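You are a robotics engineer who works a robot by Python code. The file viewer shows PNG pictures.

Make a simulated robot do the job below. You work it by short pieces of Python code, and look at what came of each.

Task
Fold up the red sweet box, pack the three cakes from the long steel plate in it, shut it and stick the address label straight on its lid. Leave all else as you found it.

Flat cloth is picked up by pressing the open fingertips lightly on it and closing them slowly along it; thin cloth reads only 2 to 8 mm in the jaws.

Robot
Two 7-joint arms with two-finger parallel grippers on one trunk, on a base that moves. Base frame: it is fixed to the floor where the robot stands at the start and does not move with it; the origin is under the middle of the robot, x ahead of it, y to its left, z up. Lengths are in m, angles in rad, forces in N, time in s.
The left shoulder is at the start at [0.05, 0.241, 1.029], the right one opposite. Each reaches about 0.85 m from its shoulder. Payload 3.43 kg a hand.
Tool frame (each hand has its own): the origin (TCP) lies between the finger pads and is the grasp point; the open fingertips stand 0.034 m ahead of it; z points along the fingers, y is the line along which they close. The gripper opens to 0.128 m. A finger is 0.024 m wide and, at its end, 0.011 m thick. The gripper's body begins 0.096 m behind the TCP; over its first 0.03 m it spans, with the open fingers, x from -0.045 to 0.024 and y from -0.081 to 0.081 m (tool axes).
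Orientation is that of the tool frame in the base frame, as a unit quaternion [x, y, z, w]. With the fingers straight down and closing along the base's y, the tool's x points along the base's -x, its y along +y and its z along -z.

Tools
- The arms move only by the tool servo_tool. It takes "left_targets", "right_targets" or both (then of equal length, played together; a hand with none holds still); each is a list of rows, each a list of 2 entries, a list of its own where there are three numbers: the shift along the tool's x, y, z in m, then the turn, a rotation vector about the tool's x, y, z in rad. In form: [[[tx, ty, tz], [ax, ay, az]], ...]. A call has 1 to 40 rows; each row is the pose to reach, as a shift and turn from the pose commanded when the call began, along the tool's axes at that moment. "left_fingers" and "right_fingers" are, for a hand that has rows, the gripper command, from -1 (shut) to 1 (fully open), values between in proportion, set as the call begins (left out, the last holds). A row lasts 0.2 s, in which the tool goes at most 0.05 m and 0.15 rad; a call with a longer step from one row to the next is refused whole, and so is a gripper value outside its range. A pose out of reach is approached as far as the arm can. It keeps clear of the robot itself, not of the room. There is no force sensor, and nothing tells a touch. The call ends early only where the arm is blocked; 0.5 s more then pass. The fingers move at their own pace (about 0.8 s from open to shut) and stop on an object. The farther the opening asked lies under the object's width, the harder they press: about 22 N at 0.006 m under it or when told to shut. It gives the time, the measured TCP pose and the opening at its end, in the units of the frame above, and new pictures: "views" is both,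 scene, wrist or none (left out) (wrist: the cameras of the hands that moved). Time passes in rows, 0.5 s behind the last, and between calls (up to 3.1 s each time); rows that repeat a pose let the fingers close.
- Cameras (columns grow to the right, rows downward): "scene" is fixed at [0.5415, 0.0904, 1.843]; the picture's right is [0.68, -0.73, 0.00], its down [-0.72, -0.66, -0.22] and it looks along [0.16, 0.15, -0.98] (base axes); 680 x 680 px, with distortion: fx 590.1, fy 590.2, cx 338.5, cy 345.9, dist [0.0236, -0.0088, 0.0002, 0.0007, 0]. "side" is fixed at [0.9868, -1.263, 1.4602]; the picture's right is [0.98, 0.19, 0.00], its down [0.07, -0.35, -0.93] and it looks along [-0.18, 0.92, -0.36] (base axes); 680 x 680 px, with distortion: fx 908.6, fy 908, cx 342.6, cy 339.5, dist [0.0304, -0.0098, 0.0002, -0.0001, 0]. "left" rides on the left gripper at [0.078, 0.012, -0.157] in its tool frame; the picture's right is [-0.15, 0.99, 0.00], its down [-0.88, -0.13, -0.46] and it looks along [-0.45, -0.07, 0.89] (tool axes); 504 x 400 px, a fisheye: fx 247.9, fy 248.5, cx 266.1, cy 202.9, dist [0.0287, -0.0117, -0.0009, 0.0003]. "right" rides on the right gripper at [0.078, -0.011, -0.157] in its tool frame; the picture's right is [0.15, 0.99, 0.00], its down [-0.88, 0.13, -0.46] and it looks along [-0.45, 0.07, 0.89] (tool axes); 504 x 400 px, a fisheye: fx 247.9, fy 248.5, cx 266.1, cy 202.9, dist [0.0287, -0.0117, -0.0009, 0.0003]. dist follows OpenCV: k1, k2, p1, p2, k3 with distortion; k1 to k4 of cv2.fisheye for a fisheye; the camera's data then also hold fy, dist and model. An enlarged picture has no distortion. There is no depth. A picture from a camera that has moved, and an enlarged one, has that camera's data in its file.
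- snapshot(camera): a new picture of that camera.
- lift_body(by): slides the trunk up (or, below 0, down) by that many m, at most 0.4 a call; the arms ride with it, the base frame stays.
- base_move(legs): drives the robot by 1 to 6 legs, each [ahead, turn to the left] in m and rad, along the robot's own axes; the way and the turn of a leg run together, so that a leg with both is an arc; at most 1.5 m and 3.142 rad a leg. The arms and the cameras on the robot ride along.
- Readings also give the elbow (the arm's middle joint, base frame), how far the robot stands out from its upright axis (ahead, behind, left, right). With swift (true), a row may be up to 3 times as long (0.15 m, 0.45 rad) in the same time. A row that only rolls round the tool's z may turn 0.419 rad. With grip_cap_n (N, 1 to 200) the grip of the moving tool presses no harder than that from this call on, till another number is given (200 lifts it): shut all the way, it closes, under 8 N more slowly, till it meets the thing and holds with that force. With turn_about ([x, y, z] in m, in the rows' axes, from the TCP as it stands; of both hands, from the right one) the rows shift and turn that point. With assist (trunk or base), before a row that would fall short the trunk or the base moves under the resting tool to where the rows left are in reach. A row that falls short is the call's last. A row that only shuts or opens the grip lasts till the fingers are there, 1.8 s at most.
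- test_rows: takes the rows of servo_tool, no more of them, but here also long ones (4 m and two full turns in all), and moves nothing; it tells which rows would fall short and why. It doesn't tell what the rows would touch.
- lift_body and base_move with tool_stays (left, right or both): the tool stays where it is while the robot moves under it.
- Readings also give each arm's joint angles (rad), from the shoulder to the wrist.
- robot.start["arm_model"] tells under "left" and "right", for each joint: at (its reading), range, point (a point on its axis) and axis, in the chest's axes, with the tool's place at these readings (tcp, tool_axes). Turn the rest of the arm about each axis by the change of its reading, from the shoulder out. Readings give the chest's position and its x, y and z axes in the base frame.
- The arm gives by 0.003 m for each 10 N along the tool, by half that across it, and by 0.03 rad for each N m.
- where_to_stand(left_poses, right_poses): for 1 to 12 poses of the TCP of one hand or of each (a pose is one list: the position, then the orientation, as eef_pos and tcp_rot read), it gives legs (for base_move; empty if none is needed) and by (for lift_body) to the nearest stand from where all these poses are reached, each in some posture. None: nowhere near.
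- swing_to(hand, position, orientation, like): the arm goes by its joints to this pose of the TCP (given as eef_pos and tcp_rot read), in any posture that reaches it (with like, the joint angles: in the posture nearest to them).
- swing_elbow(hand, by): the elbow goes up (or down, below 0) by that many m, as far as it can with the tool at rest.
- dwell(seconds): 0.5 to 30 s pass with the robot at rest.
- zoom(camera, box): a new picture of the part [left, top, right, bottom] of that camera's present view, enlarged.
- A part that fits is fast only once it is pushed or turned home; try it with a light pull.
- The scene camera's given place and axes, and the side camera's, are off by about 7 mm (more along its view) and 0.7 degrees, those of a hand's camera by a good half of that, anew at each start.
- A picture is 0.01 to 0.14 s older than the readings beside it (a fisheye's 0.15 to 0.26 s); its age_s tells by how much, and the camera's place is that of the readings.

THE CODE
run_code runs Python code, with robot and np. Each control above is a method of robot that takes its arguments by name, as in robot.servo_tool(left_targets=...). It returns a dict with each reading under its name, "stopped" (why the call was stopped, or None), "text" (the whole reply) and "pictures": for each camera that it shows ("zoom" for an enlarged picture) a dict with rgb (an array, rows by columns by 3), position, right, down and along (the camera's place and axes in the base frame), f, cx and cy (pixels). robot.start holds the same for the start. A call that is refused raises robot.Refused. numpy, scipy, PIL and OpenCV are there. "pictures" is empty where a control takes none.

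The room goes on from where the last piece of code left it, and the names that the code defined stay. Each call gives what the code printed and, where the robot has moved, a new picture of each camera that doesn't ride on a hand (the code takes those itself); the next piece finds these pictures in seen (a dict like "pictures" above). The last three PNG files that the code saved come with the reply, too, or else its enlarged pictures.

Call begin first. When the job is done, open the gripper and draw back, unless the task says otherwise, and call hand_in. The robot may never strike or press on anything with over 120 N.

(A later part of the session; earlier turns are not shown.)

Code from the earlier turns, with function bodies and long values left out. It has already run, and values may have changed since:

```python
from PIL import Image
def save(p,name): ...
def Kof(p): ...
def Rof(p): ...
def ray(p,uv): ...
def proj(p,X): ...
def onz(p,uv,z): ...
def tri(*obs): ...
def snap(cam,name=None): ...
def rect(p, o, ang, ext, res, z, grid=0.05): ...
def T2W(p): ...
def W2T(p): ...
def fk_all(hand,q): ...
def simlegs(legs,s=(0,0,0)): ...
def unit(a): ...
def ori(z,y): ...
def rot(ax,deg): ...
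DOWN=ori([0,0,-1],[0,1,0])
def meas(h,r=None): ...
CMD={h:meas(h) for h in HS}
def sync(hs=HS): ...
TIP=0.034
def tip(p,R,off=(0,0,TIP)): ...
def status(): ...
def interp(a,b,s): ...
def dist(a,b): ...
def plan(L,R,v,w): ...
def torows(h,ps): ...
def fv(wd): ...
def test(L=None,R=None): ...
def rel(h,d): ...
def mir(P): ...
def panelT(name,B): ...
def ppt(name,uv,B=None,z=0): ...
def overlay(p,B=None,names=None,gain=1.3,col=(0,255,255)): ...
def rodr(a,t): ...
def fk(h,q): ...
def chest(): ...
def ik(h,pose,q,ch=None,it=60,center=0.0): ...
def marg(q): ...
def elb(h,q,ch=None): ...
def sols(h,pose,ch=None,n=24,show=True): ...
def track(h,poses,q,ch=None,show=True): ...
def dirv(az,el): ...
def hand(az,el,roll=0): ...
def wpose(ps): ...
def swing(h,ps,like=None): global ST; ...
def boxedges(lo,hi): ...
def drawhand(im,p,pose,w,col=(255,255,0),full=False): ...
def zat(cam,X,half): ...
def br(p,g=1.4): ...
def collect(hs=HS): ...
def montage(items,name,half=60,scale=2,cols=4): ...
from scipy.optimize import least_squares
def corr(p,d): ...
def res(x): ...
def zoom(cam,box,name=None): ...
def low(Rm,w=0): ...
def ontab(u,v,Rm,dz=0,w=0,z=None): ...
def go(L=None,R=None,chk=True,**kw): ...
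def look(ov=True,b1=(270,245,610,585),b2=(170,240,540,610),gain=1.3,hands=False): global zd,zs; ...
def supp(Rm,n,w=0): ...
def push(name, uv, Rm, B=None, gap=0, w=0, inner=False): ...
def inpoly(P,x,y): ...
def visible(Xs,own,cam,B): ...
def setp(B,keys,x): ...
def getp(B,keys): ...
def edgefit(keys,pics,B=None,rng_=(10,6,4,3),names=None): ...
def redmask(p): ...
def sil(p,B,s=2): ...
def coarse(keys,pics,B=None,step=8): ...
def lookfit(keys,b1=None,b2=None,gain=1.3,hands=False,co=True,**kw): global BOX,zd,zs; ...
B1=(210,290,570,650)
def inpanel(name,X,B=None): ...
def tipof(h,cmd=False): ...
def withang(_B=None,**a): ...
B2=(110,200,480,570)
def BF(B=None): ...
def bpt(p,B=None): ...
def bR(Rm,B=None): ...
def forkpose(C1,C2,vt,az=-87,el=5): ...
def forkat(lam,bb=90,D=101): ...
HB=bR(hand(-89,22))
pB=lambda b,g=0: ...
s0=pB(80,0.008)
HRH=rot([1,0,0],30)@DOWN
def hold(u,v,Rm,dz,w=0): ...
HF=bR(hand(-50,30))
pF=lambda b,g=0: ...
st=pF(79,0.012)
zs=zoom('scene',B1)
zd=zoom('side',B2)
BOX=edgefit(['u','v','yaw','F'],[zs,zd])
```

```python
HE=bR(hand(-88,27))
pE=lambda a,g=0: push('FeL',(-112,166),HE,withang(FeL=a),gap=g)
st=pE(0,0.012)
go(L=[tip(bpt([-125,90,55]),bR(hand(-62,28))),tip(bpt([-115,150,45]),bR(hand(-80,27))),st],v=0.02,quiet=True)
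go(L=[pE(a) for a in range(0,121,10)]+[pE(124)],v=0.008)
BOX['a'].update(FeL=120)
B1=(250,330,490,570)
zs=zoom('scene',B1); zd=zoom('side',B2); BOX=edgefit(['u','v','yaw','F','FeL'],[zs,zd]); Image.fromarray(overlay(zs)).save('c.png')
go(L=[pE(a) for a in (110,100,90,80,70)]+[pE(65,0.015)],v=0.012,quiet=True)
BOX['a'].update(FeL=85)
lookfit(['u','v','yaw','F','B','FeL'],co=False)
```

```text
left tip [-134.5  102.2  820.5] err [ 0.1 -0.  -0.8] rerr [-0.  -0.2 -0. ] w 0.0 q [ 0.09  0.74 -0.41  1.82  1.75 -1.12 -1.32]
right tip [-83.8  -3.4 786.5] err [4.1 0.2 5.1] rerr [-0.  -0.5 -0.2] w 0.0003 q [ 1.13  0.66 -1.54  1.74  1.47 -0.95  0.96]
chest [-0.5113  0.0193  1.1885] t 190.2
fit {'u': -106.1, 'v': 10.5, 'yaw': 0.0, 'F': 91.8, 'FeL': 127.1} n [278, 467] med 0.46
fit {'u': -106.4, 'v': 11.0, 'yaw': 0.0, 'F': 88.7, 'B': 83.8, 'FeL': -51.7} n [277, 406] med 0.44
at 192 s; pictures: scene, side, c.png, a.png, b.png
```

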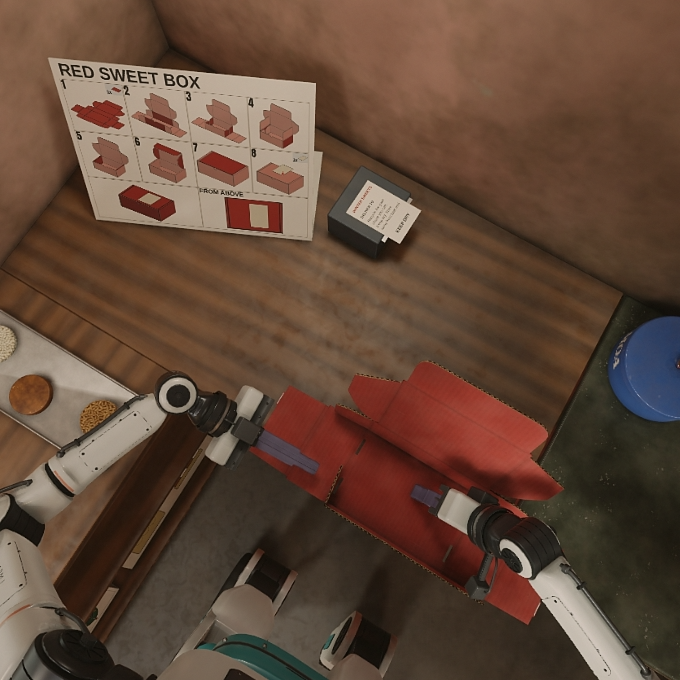

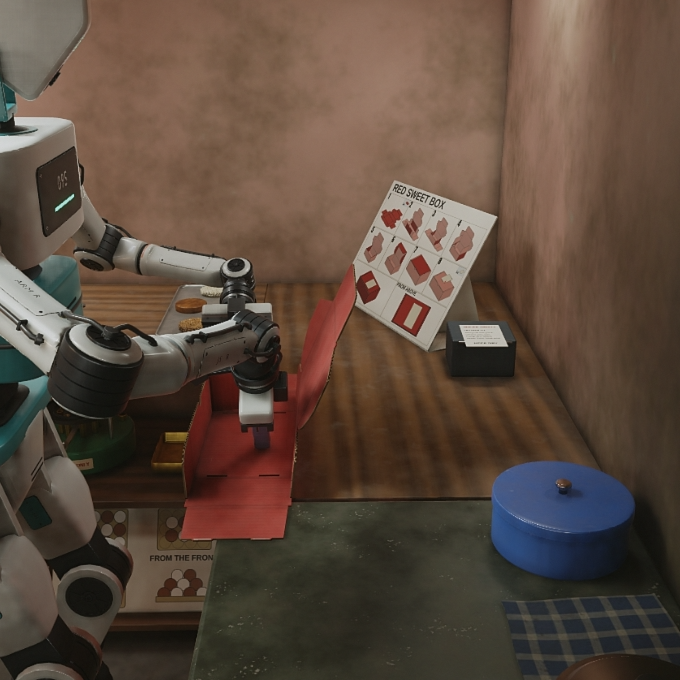

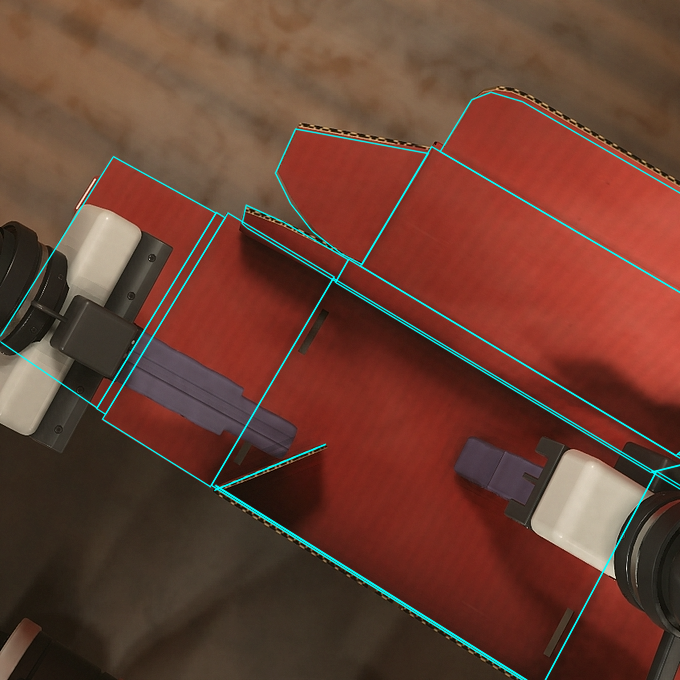

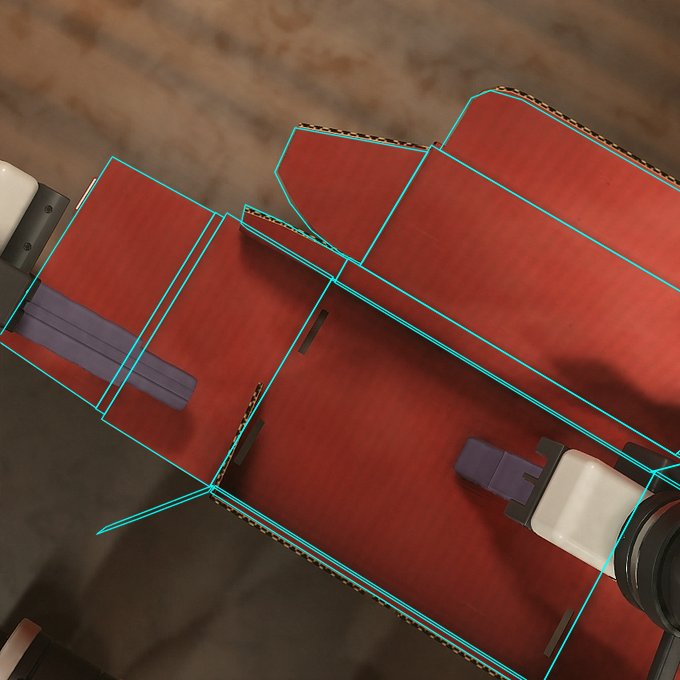

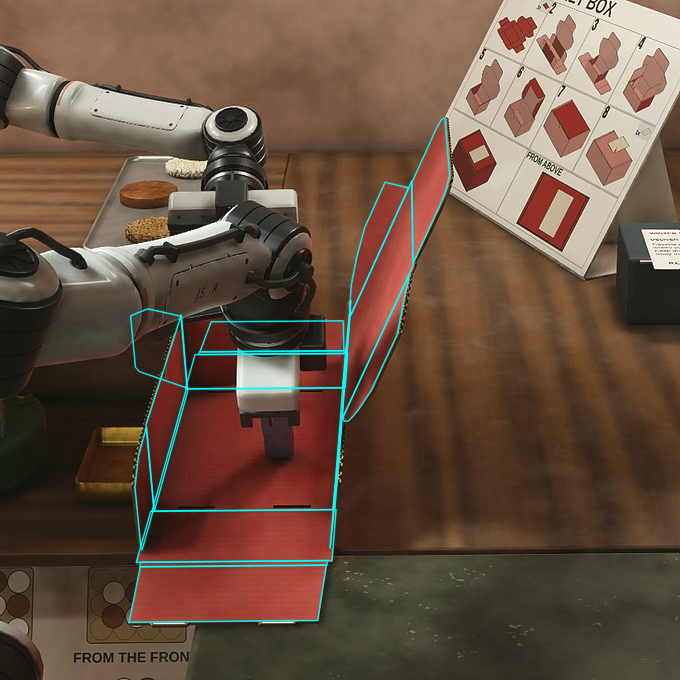

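```python
_ls=least_squares
def least_squares(fun,x,**kw):
    if kw.get('loss')=='cauchy': kw['bounds']=(x-8,x+8)
    return _ls(fun,x,**kw)
BOX['a'].update(FeL=83)
HE=bR(hand(-88,27))
pE=lambda a,g=0,b=87: push('BeL',(112,166),HE,withang(BeL=a,B=b),gap=g)
st=pE(0,0.012,84)
go(L=[tip(bpt([-40,215,55]),HE),tip(bpt([100,215,55]),HE),st],v=0.025,quiet=True)
go(L=[pE(a) for a in range(0,121,10)]+[pE(126)],v=0.008)
BOX['a'].update(BeL=123,B=88)
zs=zoom('scene',B1); zd=zoom('side',B2); BOX=edgefit(['u','v','yaw','B','BeL'],[zs,zd]); Image.fromarray(overlay(zs)).save('c.png')
go(L=[pE(a) for a in (110,100,90,80,70)]+[pE(65,0.015)],v=0.012,quiet=True)
BOX['a'].update(BeL=84)
lookfit(['u','v','yaw','F','B','FeL','BeL','lid'],co=False)
```

```text
left tip [-81.6 101.2 818.9] err [-1.9  0.2 -3.6] rerr [ 0.1 -0.4 -0. ] w 0.0 q [ 0.29  0.65 -0.46  1.61  1.76 -1.21 -1.35]
right tip [-87.1  -2.7 787. ] err [0.8 0.9 5.7] rerr [ 0.1 -0.2  0. ] w 0.0003 q [ 1.13  0.66 -1.54  1.75  1.48 -0.95  0.96]
chest [-0.5105  0.0189  1.1877] t 201.2
fit {'u': -109.1, 'v': 11.6, 'yaw': 1.1, 'B': 89.8, 'BeL': 127.3} n [253, 341] med 0.42
fit {'u': -109.0, 'v': 11.3, 'yaw': 1.0, 'F': 88.8, 'B': 86.4, 'FeL': 82.3, 'BeL': 84.8, 'lid': -12.3} n [285, 356] med 0.37
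at 203 s; pictures: scene, side, c.png, a.png, b.png
```

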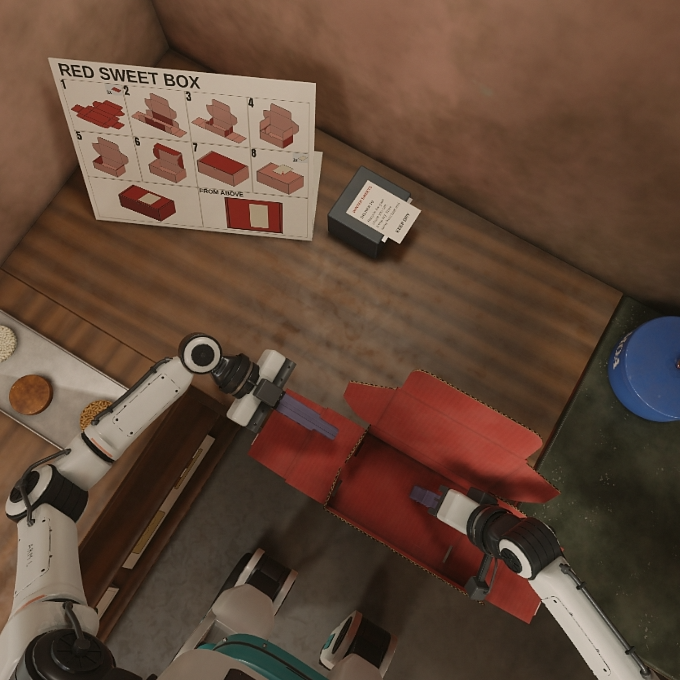

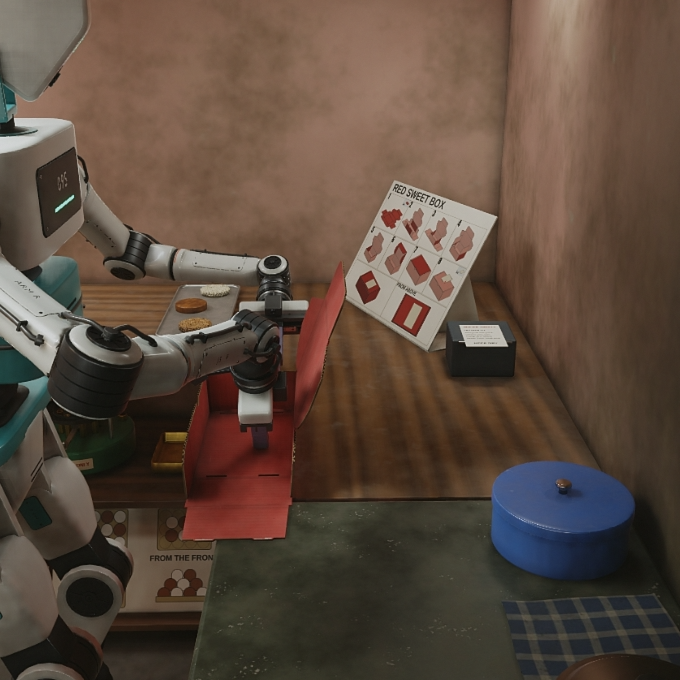

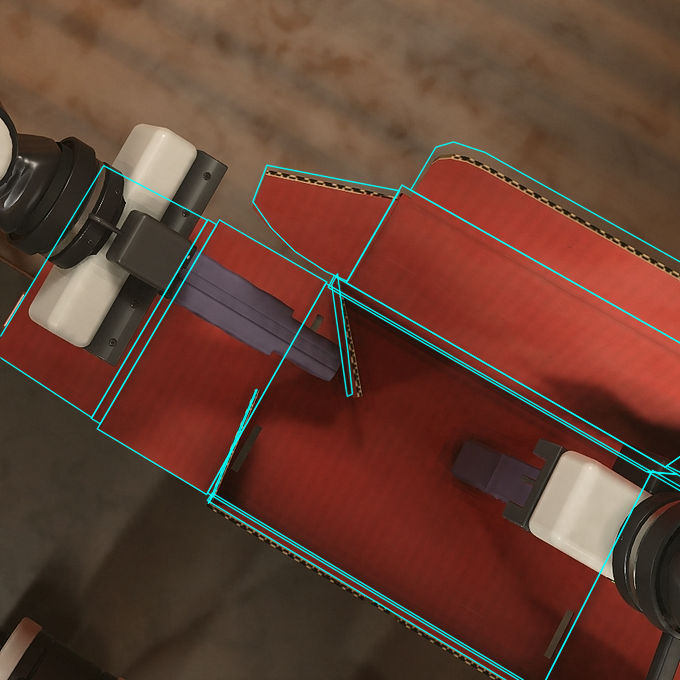

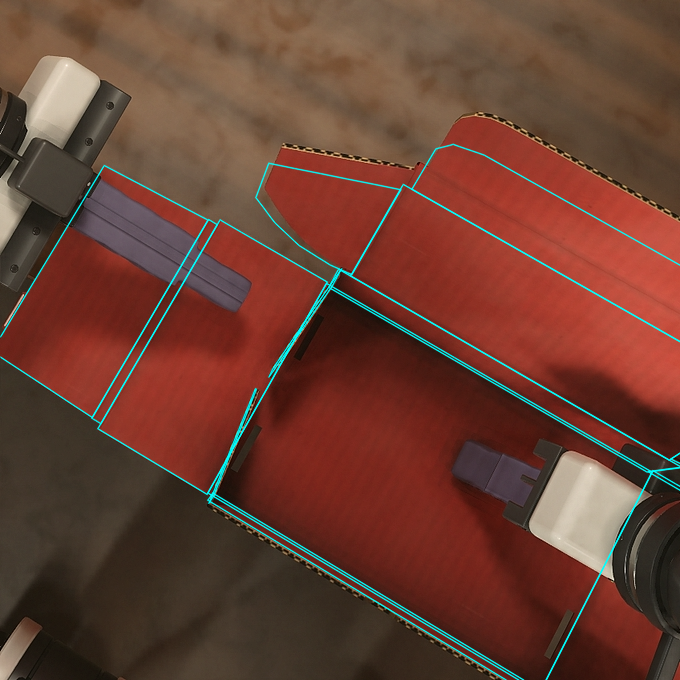

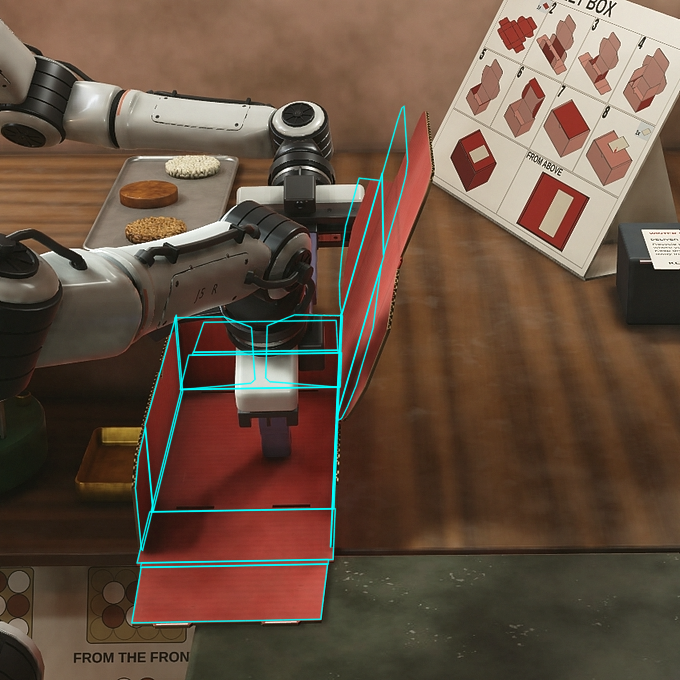

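```python
BOX['a'].update(lid=-18,BeL=86)
HS0=hand(-40,28)
p0=tip(bpt([-112,215,-28]),HS0); p1=tip(bpt([-62,178,-28]),HS0)
go(L=[tip(bpt([-20,210,60]),HE),tip(bpt([-115,215,50]),hand(-75,28)),tip(bpt([-118,215,0]),hand(-52,28)),p0],v=0.025)
go(L=p1,v=0.012,quiet=True)
pS=lambda a,Rm,uv=(-55,178),g=0: push('SL',uv,Rm,withang(SL=a),gap=g)
path=[pS(-5,HS0),pS(5,HS0),pS(15,hand(-42,26)),pS(25,hand(-46,24)),pS(35,hand(-52,22)),pS(45,hand(-58,20)),pS(52,hand(-64,20))]
go(L=path,v=0.007)
BOX['a'].update(SL=52)
B1=(230,310,510,590)
lookfit(['u','v','yaw','F','B','FeL','BeL','SL'],co=False,hands=True)
```

```text
left tip [-226.7  223.1  752.2] err [-1.7 -1.1 -3.2] rerr [-0.1 -0.2 -0.1] w 0.0 q [-0.97  0.54  0.12  2.12  1.78 -0.45 -1.58]
right tip [-87.1  -2.6 787. ] err [0.8 1.  5.7] rerr [ 0.1 -0.2  0. ] w 0.0003 q [ 1.13  0.66 -1.54  1.75  1.48 -0.95  0.96]
chest [-0.5104  0.0188  1.1873] t 206.8
left tip [-168.   174.2  820.5] err [-0.9 -0.6 -2.4] rerr [ 0.3 -0.2  0.1] w 0.0 q [-0.55  0.79 -0.    2.02  1.95 -0.78 -1.52]
right tip [-86.8  -2.3 787. ] err [1.1 1.3 5.7] rerr [ 0.1 -0.3 -0. ] w 0.0003 q [ 1.13  0.66 -1.54  1.75  1.47 -0.95  0.96]
chest [-0.5103  0.0189  1.1873] t 211.6
fit {'u': -108.5, 'v': 10.7, 'yaw': 0.7, 'F': 86.9, 'B': 86.1, 'FeL': 83.0, 'BeL': 84.2, 'SL': 51.2} n [408, 490] med 0.43
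at 212 s; pictures: scene, side, a.png, b.png
```

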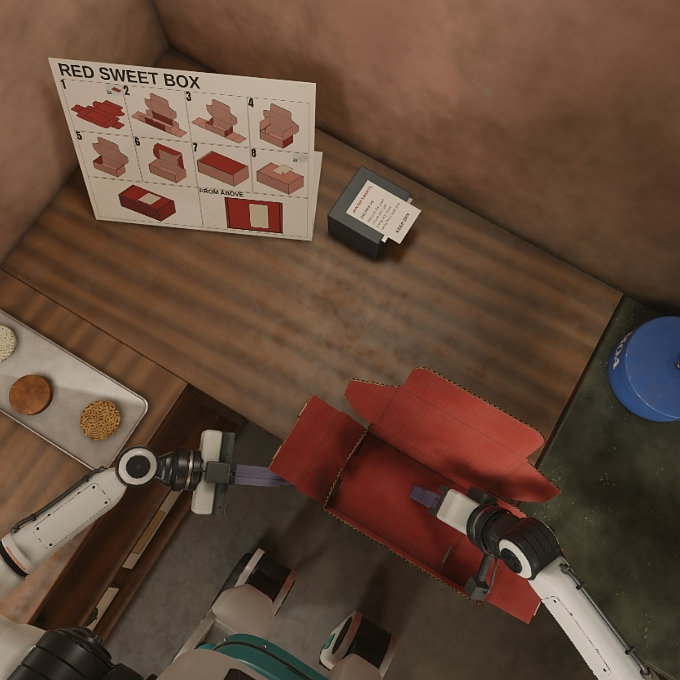

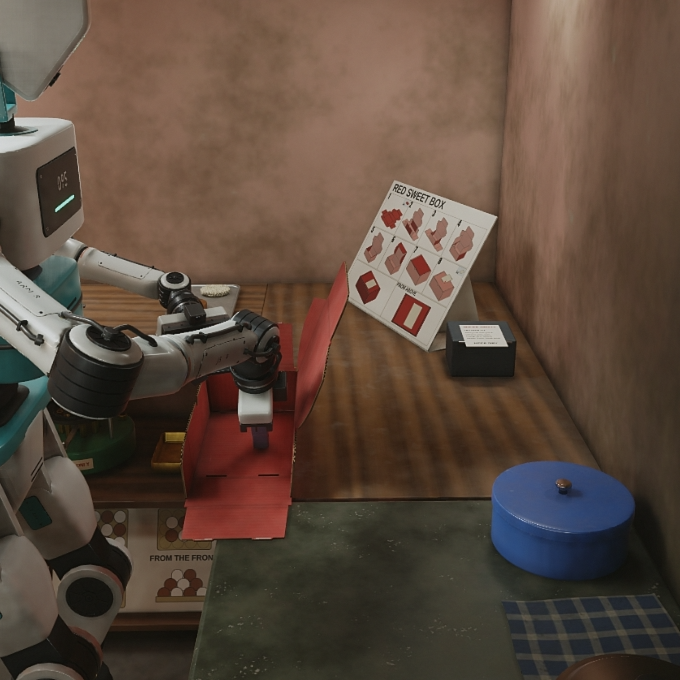

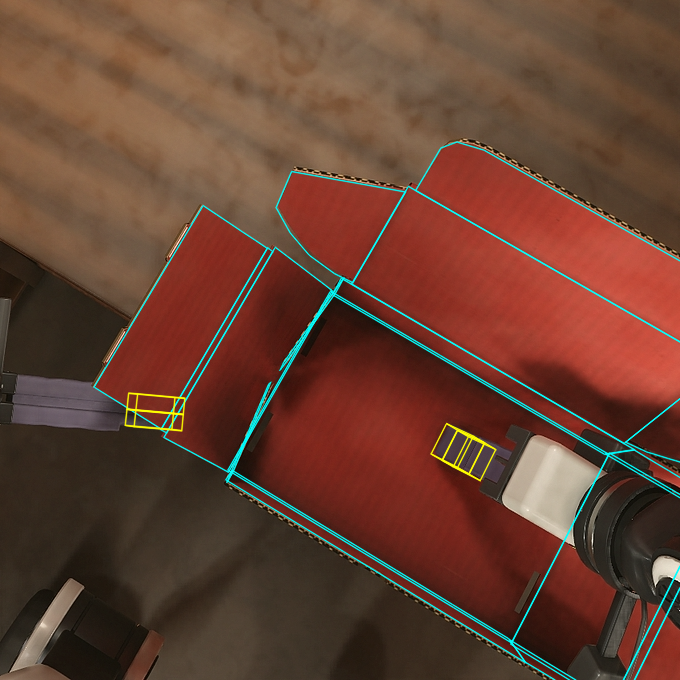

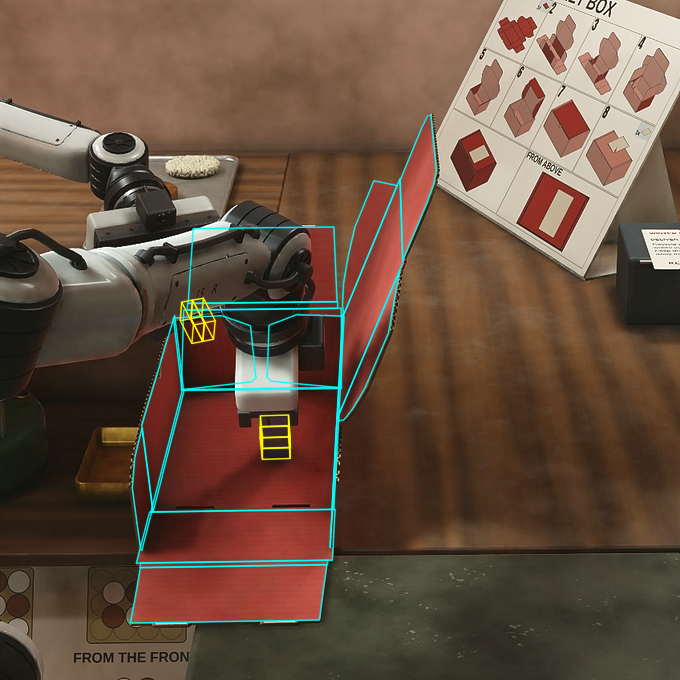

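```python
path=[pS(60,hand(-70,20),(-52,178)),pS(70,hand(-76,20),(-47,178)),pS(80,hand(-82,20),(-42,178)),pS(86,hand(-85,20),(-40,178)),pS(91,hand(-86,20),(-40,178))]
go(L=path,v=0.006)
ST=robot.dwell(seconds=2)
BOX['a'].update(SL=90,FeL=89,BeL=89)
zs=zoom('scene',(290,400,410,520)); Image.fromarray(br(zs,1.6)).save('c.png')
go(L=[pS(a,hand(-86,20),(-40,178)) for a in (80,70,60,50,42)],v=0.012,quiet=True)
BOX['a'].update(SL=53,FeL=84,BeL=85)
lookfit(['u','v','yaw','F','B','FeL','BeL','SL'],co=False,hands=True)
```

```text
left tip [-152.5  131.1  842.3] err [-2.5  1.  -2.4] rerr [ 0.1 -0.3  0. ] w 0.0 q [-0.04  0.8  -0.28  1.82  1.96 -1.13 -1.48]
right tip [-86.8  -2.3 787. ] err [1.1 1.3 5.7] rerr [ 0.1 -0.3 -0. ] w 0.0003 q [ 1.13  0.66 -1.54  1.75  1.47 -0.95  0.96]
chest [-0.5119  0.0198  1.1867] t 214.6
fit {'u': -108.2, 'v': 10.6, 'yaw': 0.7, 'F': 85.8, 'B': 85.5, 'FeL': 83.6, 'BeL': 84.3, 'SL': 60.7} n [385, 504] med 0.47
at 219 s; pictures: scene, side, c.png, a.png, b.png
```

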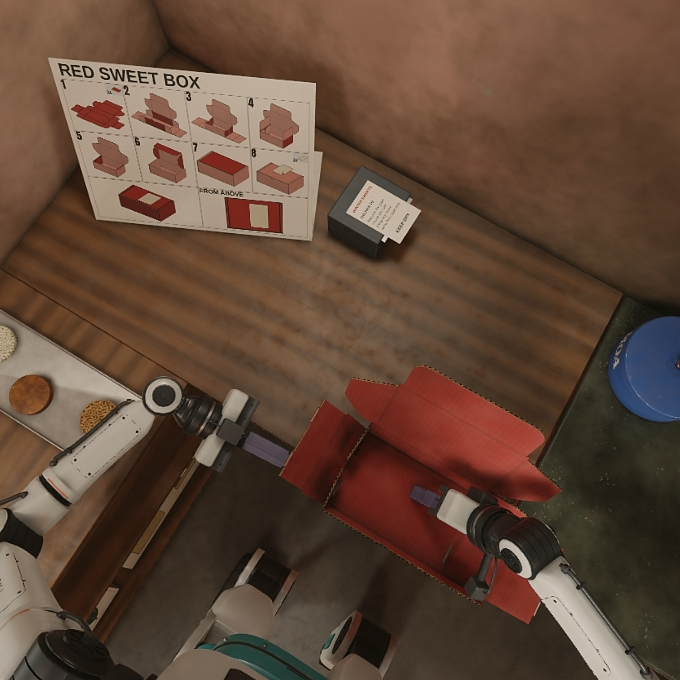

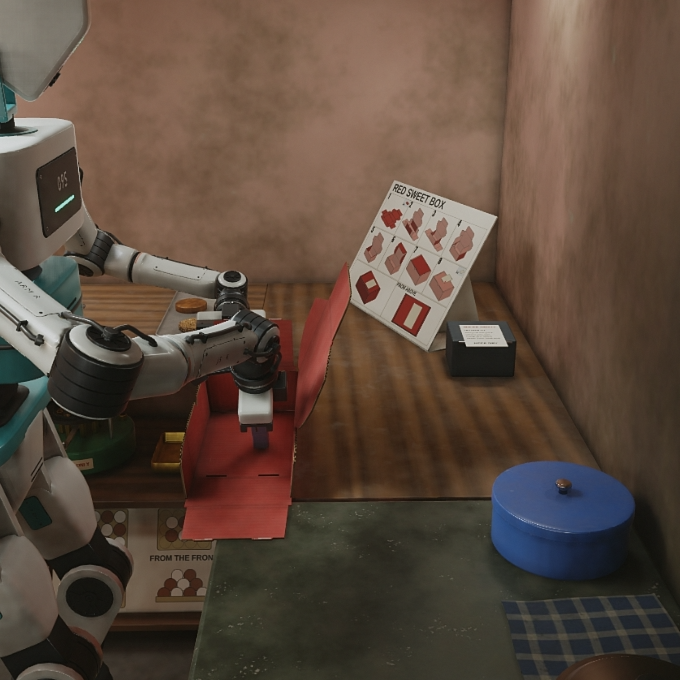

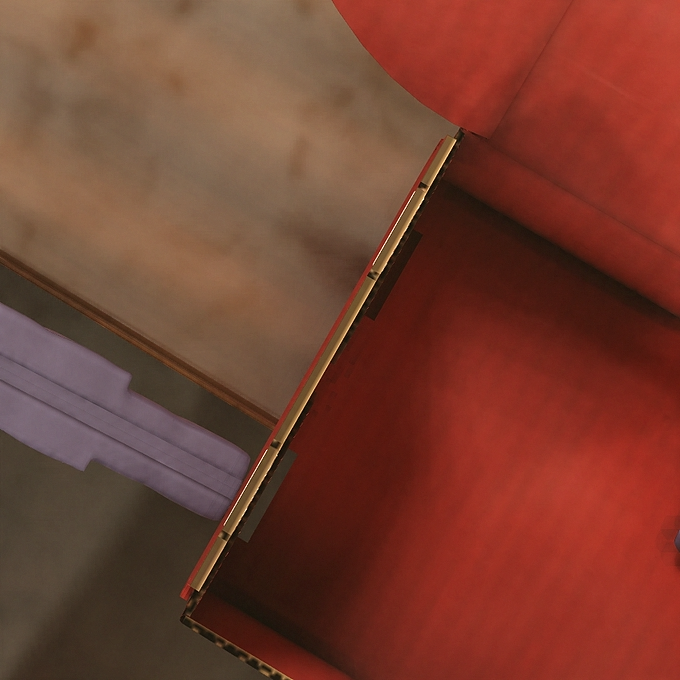

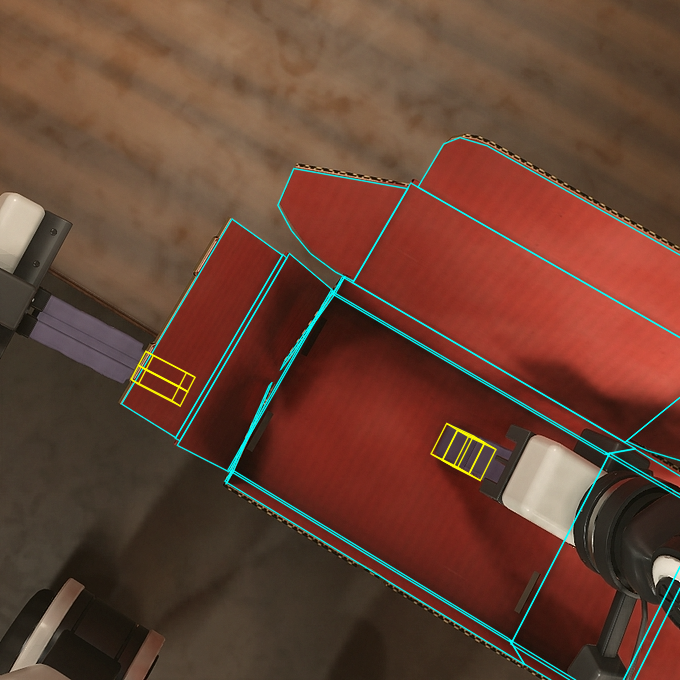

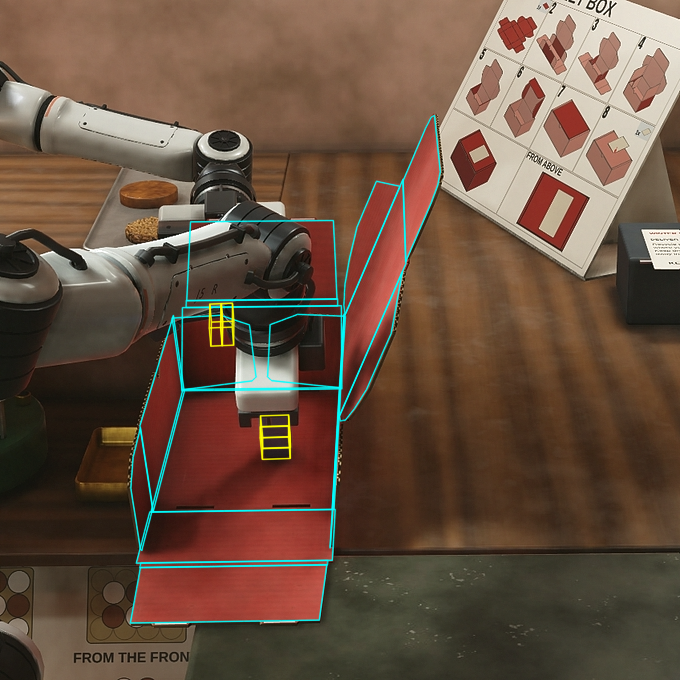

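```python
SV=116.7
def rollpose(psi,sg=1,r=54,zo=62,u=0,gap=0.0,out=0):
    ps=np.radians(psi); pp=min(ps/2,np.pi/2)
    Hh=np.array([115.3,77.1])+6.5*np.array([-np.sin(pp),np.cos(pp)])
    d=np.array([-np.sin(ps),np.cos(ps)]); n=np.array([np.cos(ps),np.sin(ps)])
    Pi=Hh+r*d+1.4*n; Po=np.array([SV+gap,min(zo,Pi[1])])
    w=np.linalg.norm(Po-Pi); y=(Po-Pi)/w; T=(Po+Pi)/2; al=np.arctan2(-y[1],y[0])
    Rm=rot([1,0,0],-sg*np.degrees(al))@DOWN
    return tip(bpt([u,sg*(T[0]+out),T[1]]),bR(Rm)),w/1000,np.degrees(al)
for psi in (10,20,30,45,60,75,90,105,120,135,150,165,180):
    p,w,al=rollpose(psi); print(psi,p[0],round(w,4),round(al,1))
p_out=rollpose(12,out=105)[0]
go(L=tip(bpt([-35,250,60]),hand(-86,20)),v=0.02,quiet=True)
test(L=[p_out]+[rollpose(a)[0] for a in (12,30,60,90,120,150,180)])
```

```text
10 [-0.1099  0.1561  0.8874] 0.0757 82.4
20 [-0.1099  0.1503  0.8906] 0.0753 74.9
30 [-0.1098  0.1443  0.893 ] 0.0747 67.2
45 [-0.1097  0.1349  0.8947] 0.0729 55.7
60 [-0.1096  0.1256  0.8943] 0.0705 44.0
75 [-0.1095  0.1167  0.8921] 0.0673 31.9
90 [-0.1094  0.1086  0.888 ] 0.0636 19.4
105 [-0.1093  0.1015  0.8824] 0.0594 6.2
120 [-0.1093  0.1001  0.872 ] 0.0545 -0.0
135 [-0.1093  0.1041  0.8598] 0.0466 -0.0
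150 [-0.1094  0.1094  0.8501] 0.0359 -0.0
165 [-0.1095  0.1158  0.8436] 0.0232 -0.0
180 [-0.1095  0.1227  0.8405] 0.0093 -0.0
every row is in reach
at 220 s; pictures: scene, side
```

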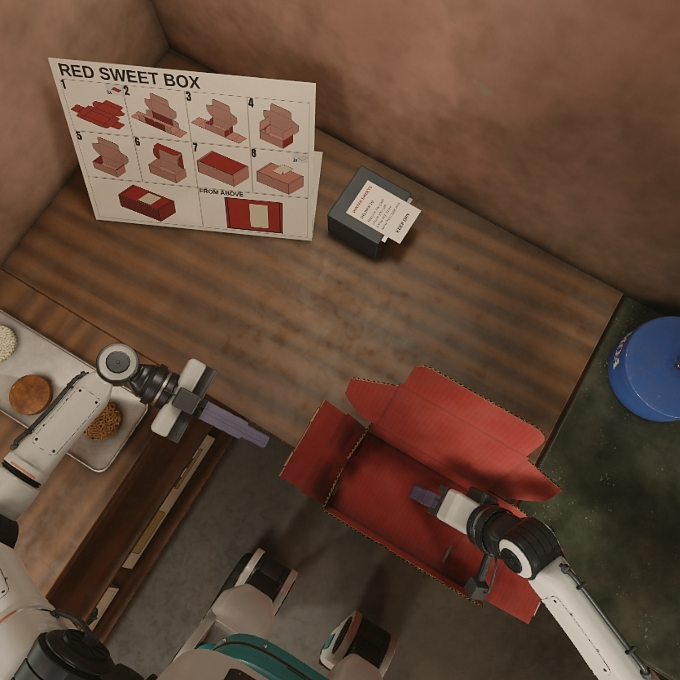

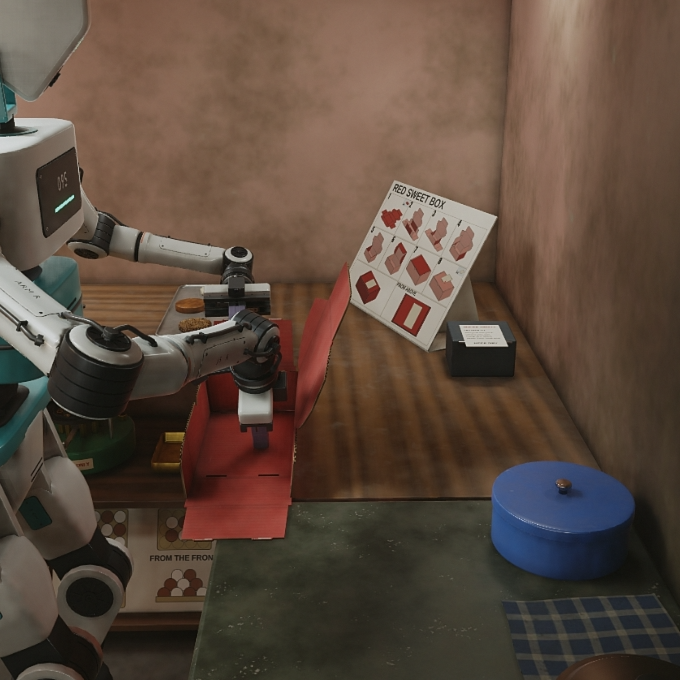

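```python
def approach(sg):
    p25,w25,al=rollpose(25,sg); Rm=p25[1]; out=[]
    for th,rr in ((48,122),(58,123),(68,125),(78,128),(88,132),(95,135)):
        Pi=bpt([0,sg*(115.3+rr*np.cos(np.radians(th))),-1.4+rr*np.sin(np.radians(th))])
        out.append((Pi-Rm@np.array([0,-sg*w25/2,TIP]),Rm))
    return out+[p25],w25
ap,w25=approach(1)
pre=(ap[0][0]+np.array([0,0.02,0.02]),ap[0][1])
go(L=[pre,ap[0]],lw=w25,v=0.02,quiet=True)
go(L=ap[1:],v=0.008)
for psi in (35,45,55):
    p,w,al=rollpose(psi); go(L=p,lw=w if psi==45 else None,v=0.005,w=0.06,quiet=True)
status()
BOX['a'].update(SL=90,PL=27,IL=28,FeL=89,BeL=89)
lookfit(['u','v','yaw','F','B'],co=False,hands=True)
snap('left','c.png');
```

```text
left tip [-111.6  116.   878.9] err [-2.1  0.9 -2. ] rerr [ 0.  -0.2  0. ] w 0.0752 q [ 0.3   0.9  -0.59  1.73  2.13 -1.08  0.1 ]
right tip [-86.8  -2.3 787. ] err [1.1 1.3 5.7] rerr [ 0.1 -0.3 -0. ] w 0.0003 q [ 1.13  0.66 -1.54  1.75  1.47 -0.95  0.96]
chest [-0.5114  0.0194  1.1893] t 227.4
left tip [-111.   103.2  870.5] err [-1.7 -0.1 -1.3] rerr [ 0.1 -0.3  0. ] w 0.073 q [ 0.58  0.92 -0.8   1.95  1.67 -1.1   0.65]
right tip [-86.8  -2.3 787. ] err [1.1 1.3 5.7] rerr [ 0.1 -0.3 -0. ] w 0.0003 q [ 1.13  0.66 -1.54  1.75  1.47 -0.95  0.96]
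chest [-0.5114  0.0192  1.1893] t 230.3
fit {'u': -108.2, 'v': 12.3, 'yaw': 0.7, 'F': 85.4, 'B': 85.1} n [370, 465] med 0.46
at 230 s; pictures: scene, side, a.png, b.png, c.png
```

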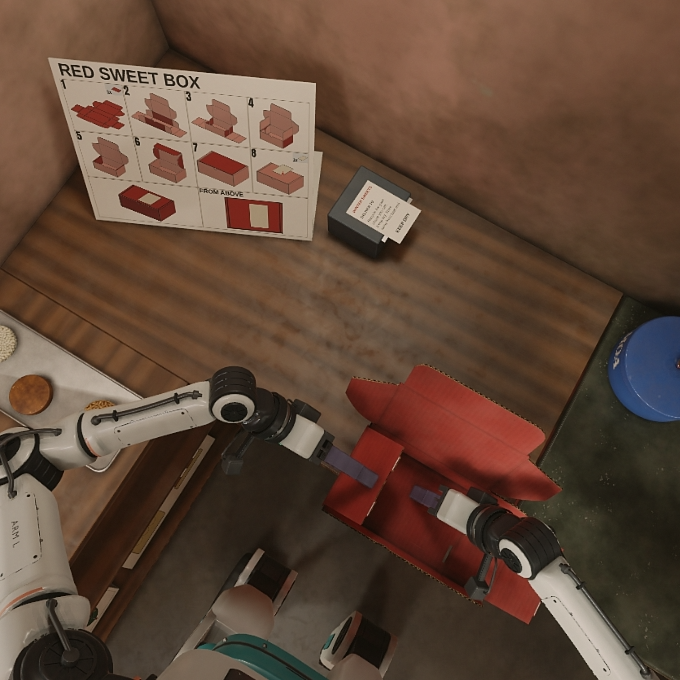

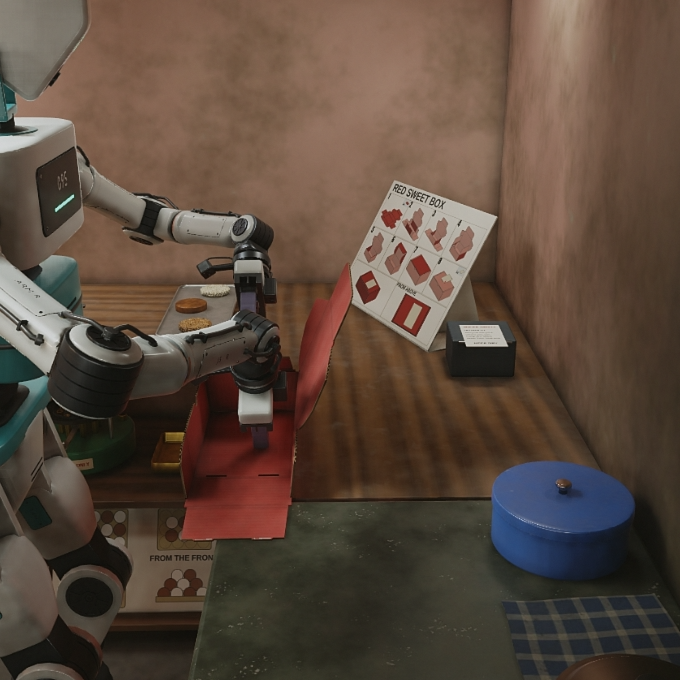

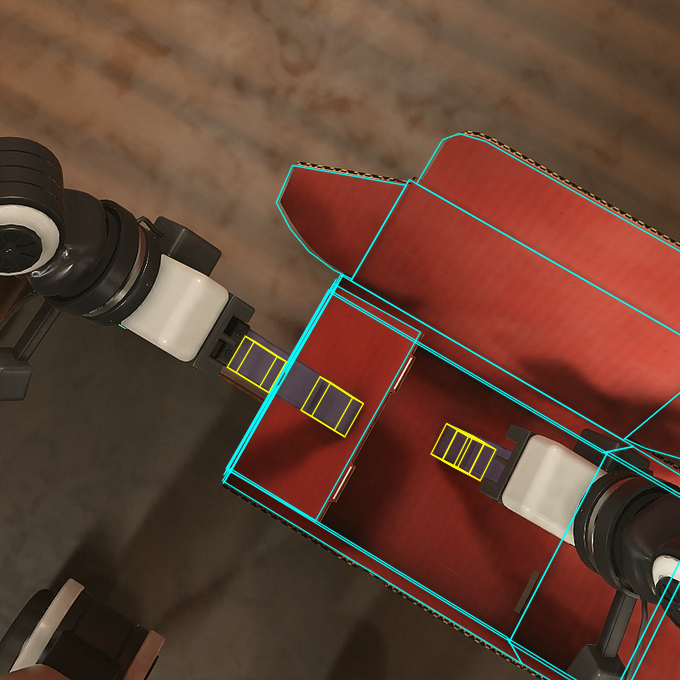

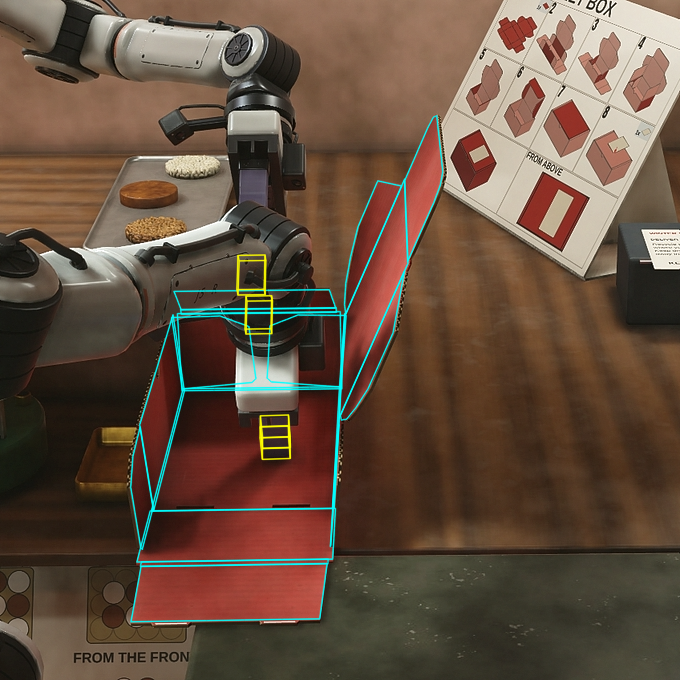

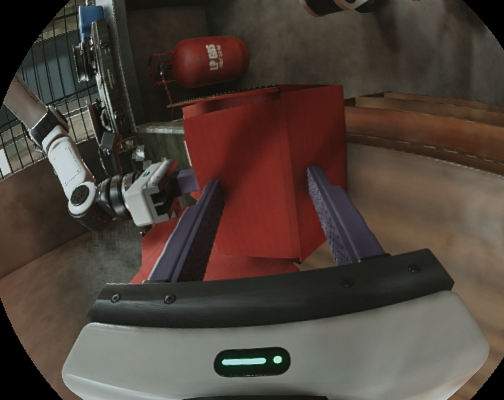

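```python
BOX['pose'][1]=11.0
for psi in (65,75,85,95,105,112,120):
    p,w,al=rollpose(psi); go(L=p,lw=w if psi in (65,85,105,120) else None,v=0.005,w=0.06,quiet=True)
status()
BOX['a'].update(SL=90,PL=60,IL=60)
lookfit([],hands=True)
zoom('left',[150,50,370,270],'c.png');
```

```text
left tip [-111.6  100.3  836.1] err [-2.3 -0.1 -1.9] rerr [ 0.1 -0.5 -0. ] w 0.055 q [ 1.06  0.45 -1.24  1.88  1.14 -1.78  1.31]
right tip [-86.8  -2.3 787. ] err [1.1 1.3 5.7] rerr [ 0.1 -0.3 -0. ] w 0.0003 q [ 1.13  0.66 -1.54  1.75  1.48 -0.95  0.96]
chest [-0.5102  0.0191  1.1873] t 238.7
at 239 s; pictures: scene, side, a.png, b.png, c.png
```

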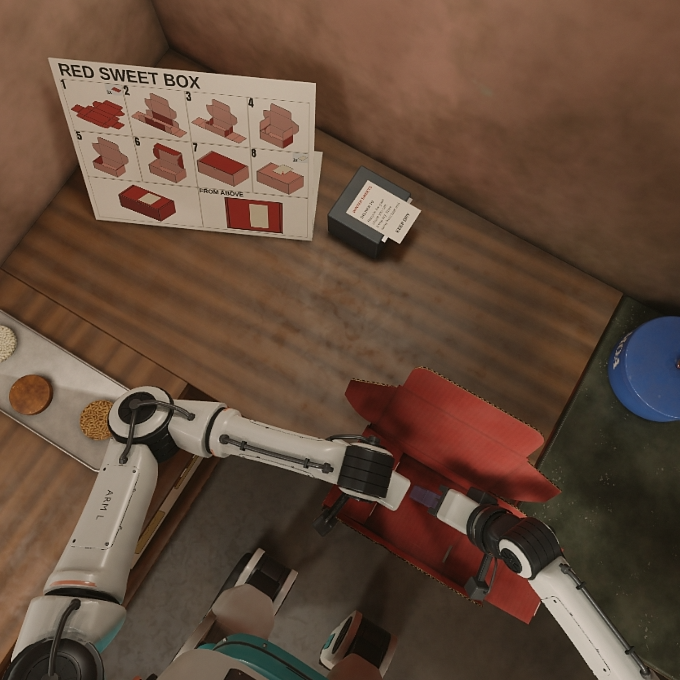

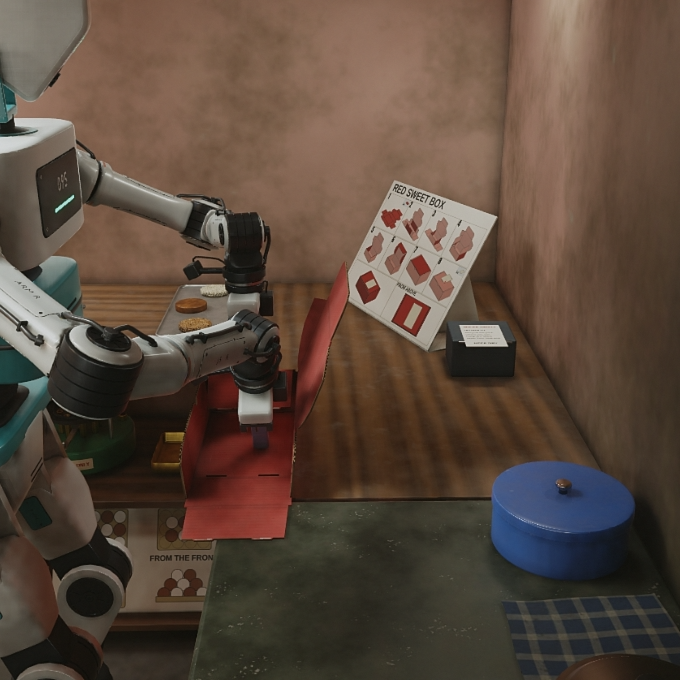

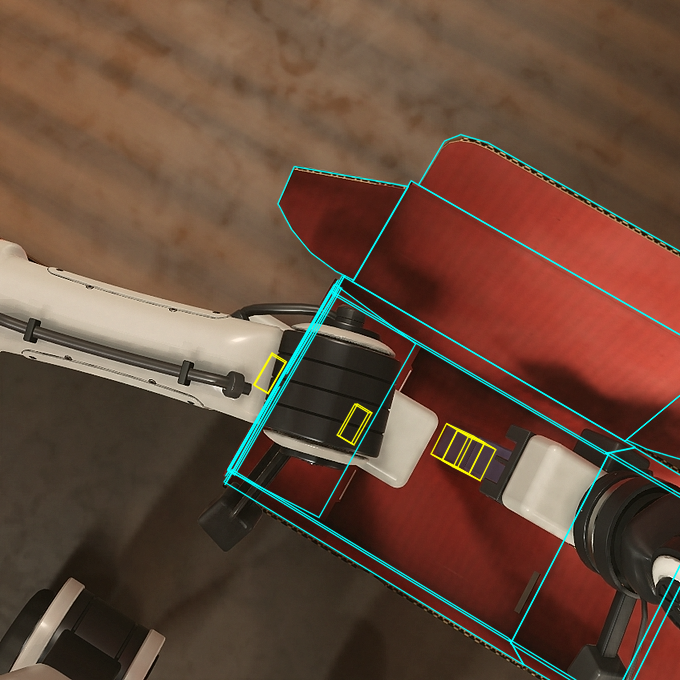

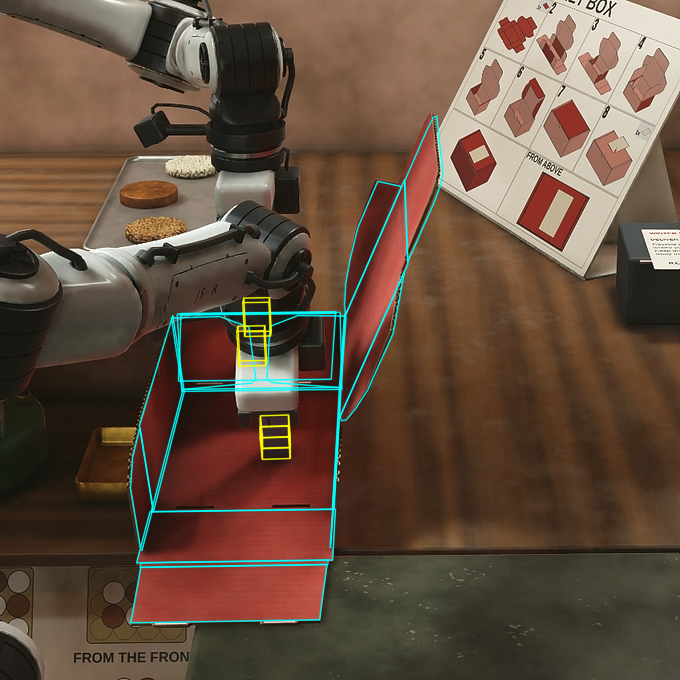

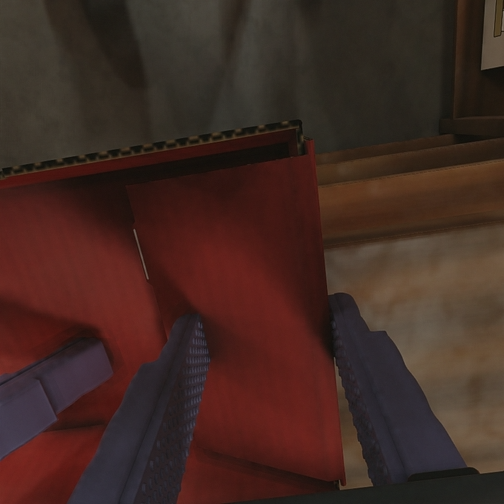

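```python
for psi in (128,136,143,150,157,164):
    p,w,al=rollpose(psi); go(L=[p,p],lw=w,v=0.004,w=0.06,quiet=True); print(psi,round(w,4),ST['left_grip_width'])
status()
zoom('left',[190,90,330,230],'c.png');
snap('right','b.png');
```

```text
128 0.0507 0.051
136 0.0459 0.0467
143 0.0412 0.0424
150 0.0359 0.0351
157 0.0302 0.0306
164 0.0241 0.0382
left tip [-111.7  114.5  809.2] err [-2.2 -1.1 -0.7] rerr [-0.2 -0.4  0.1] w 0.0382 q [ 1.    0.5  -1.26  1.87  1.1  -1.72  1.27]
right tip [-86.9  -2.7 787. ] err [1.  0.9 5.7] rerr [ 0.1 -0.3 -0. ] w 0.0003 q [ 1.13  0.66 -1.54  1.75  1.48 -0.95  0.96]
chest [-0.51    0.0188  1.1872] t 247.1
at 247 s; pictures: scene, side, c.png, b.png
```

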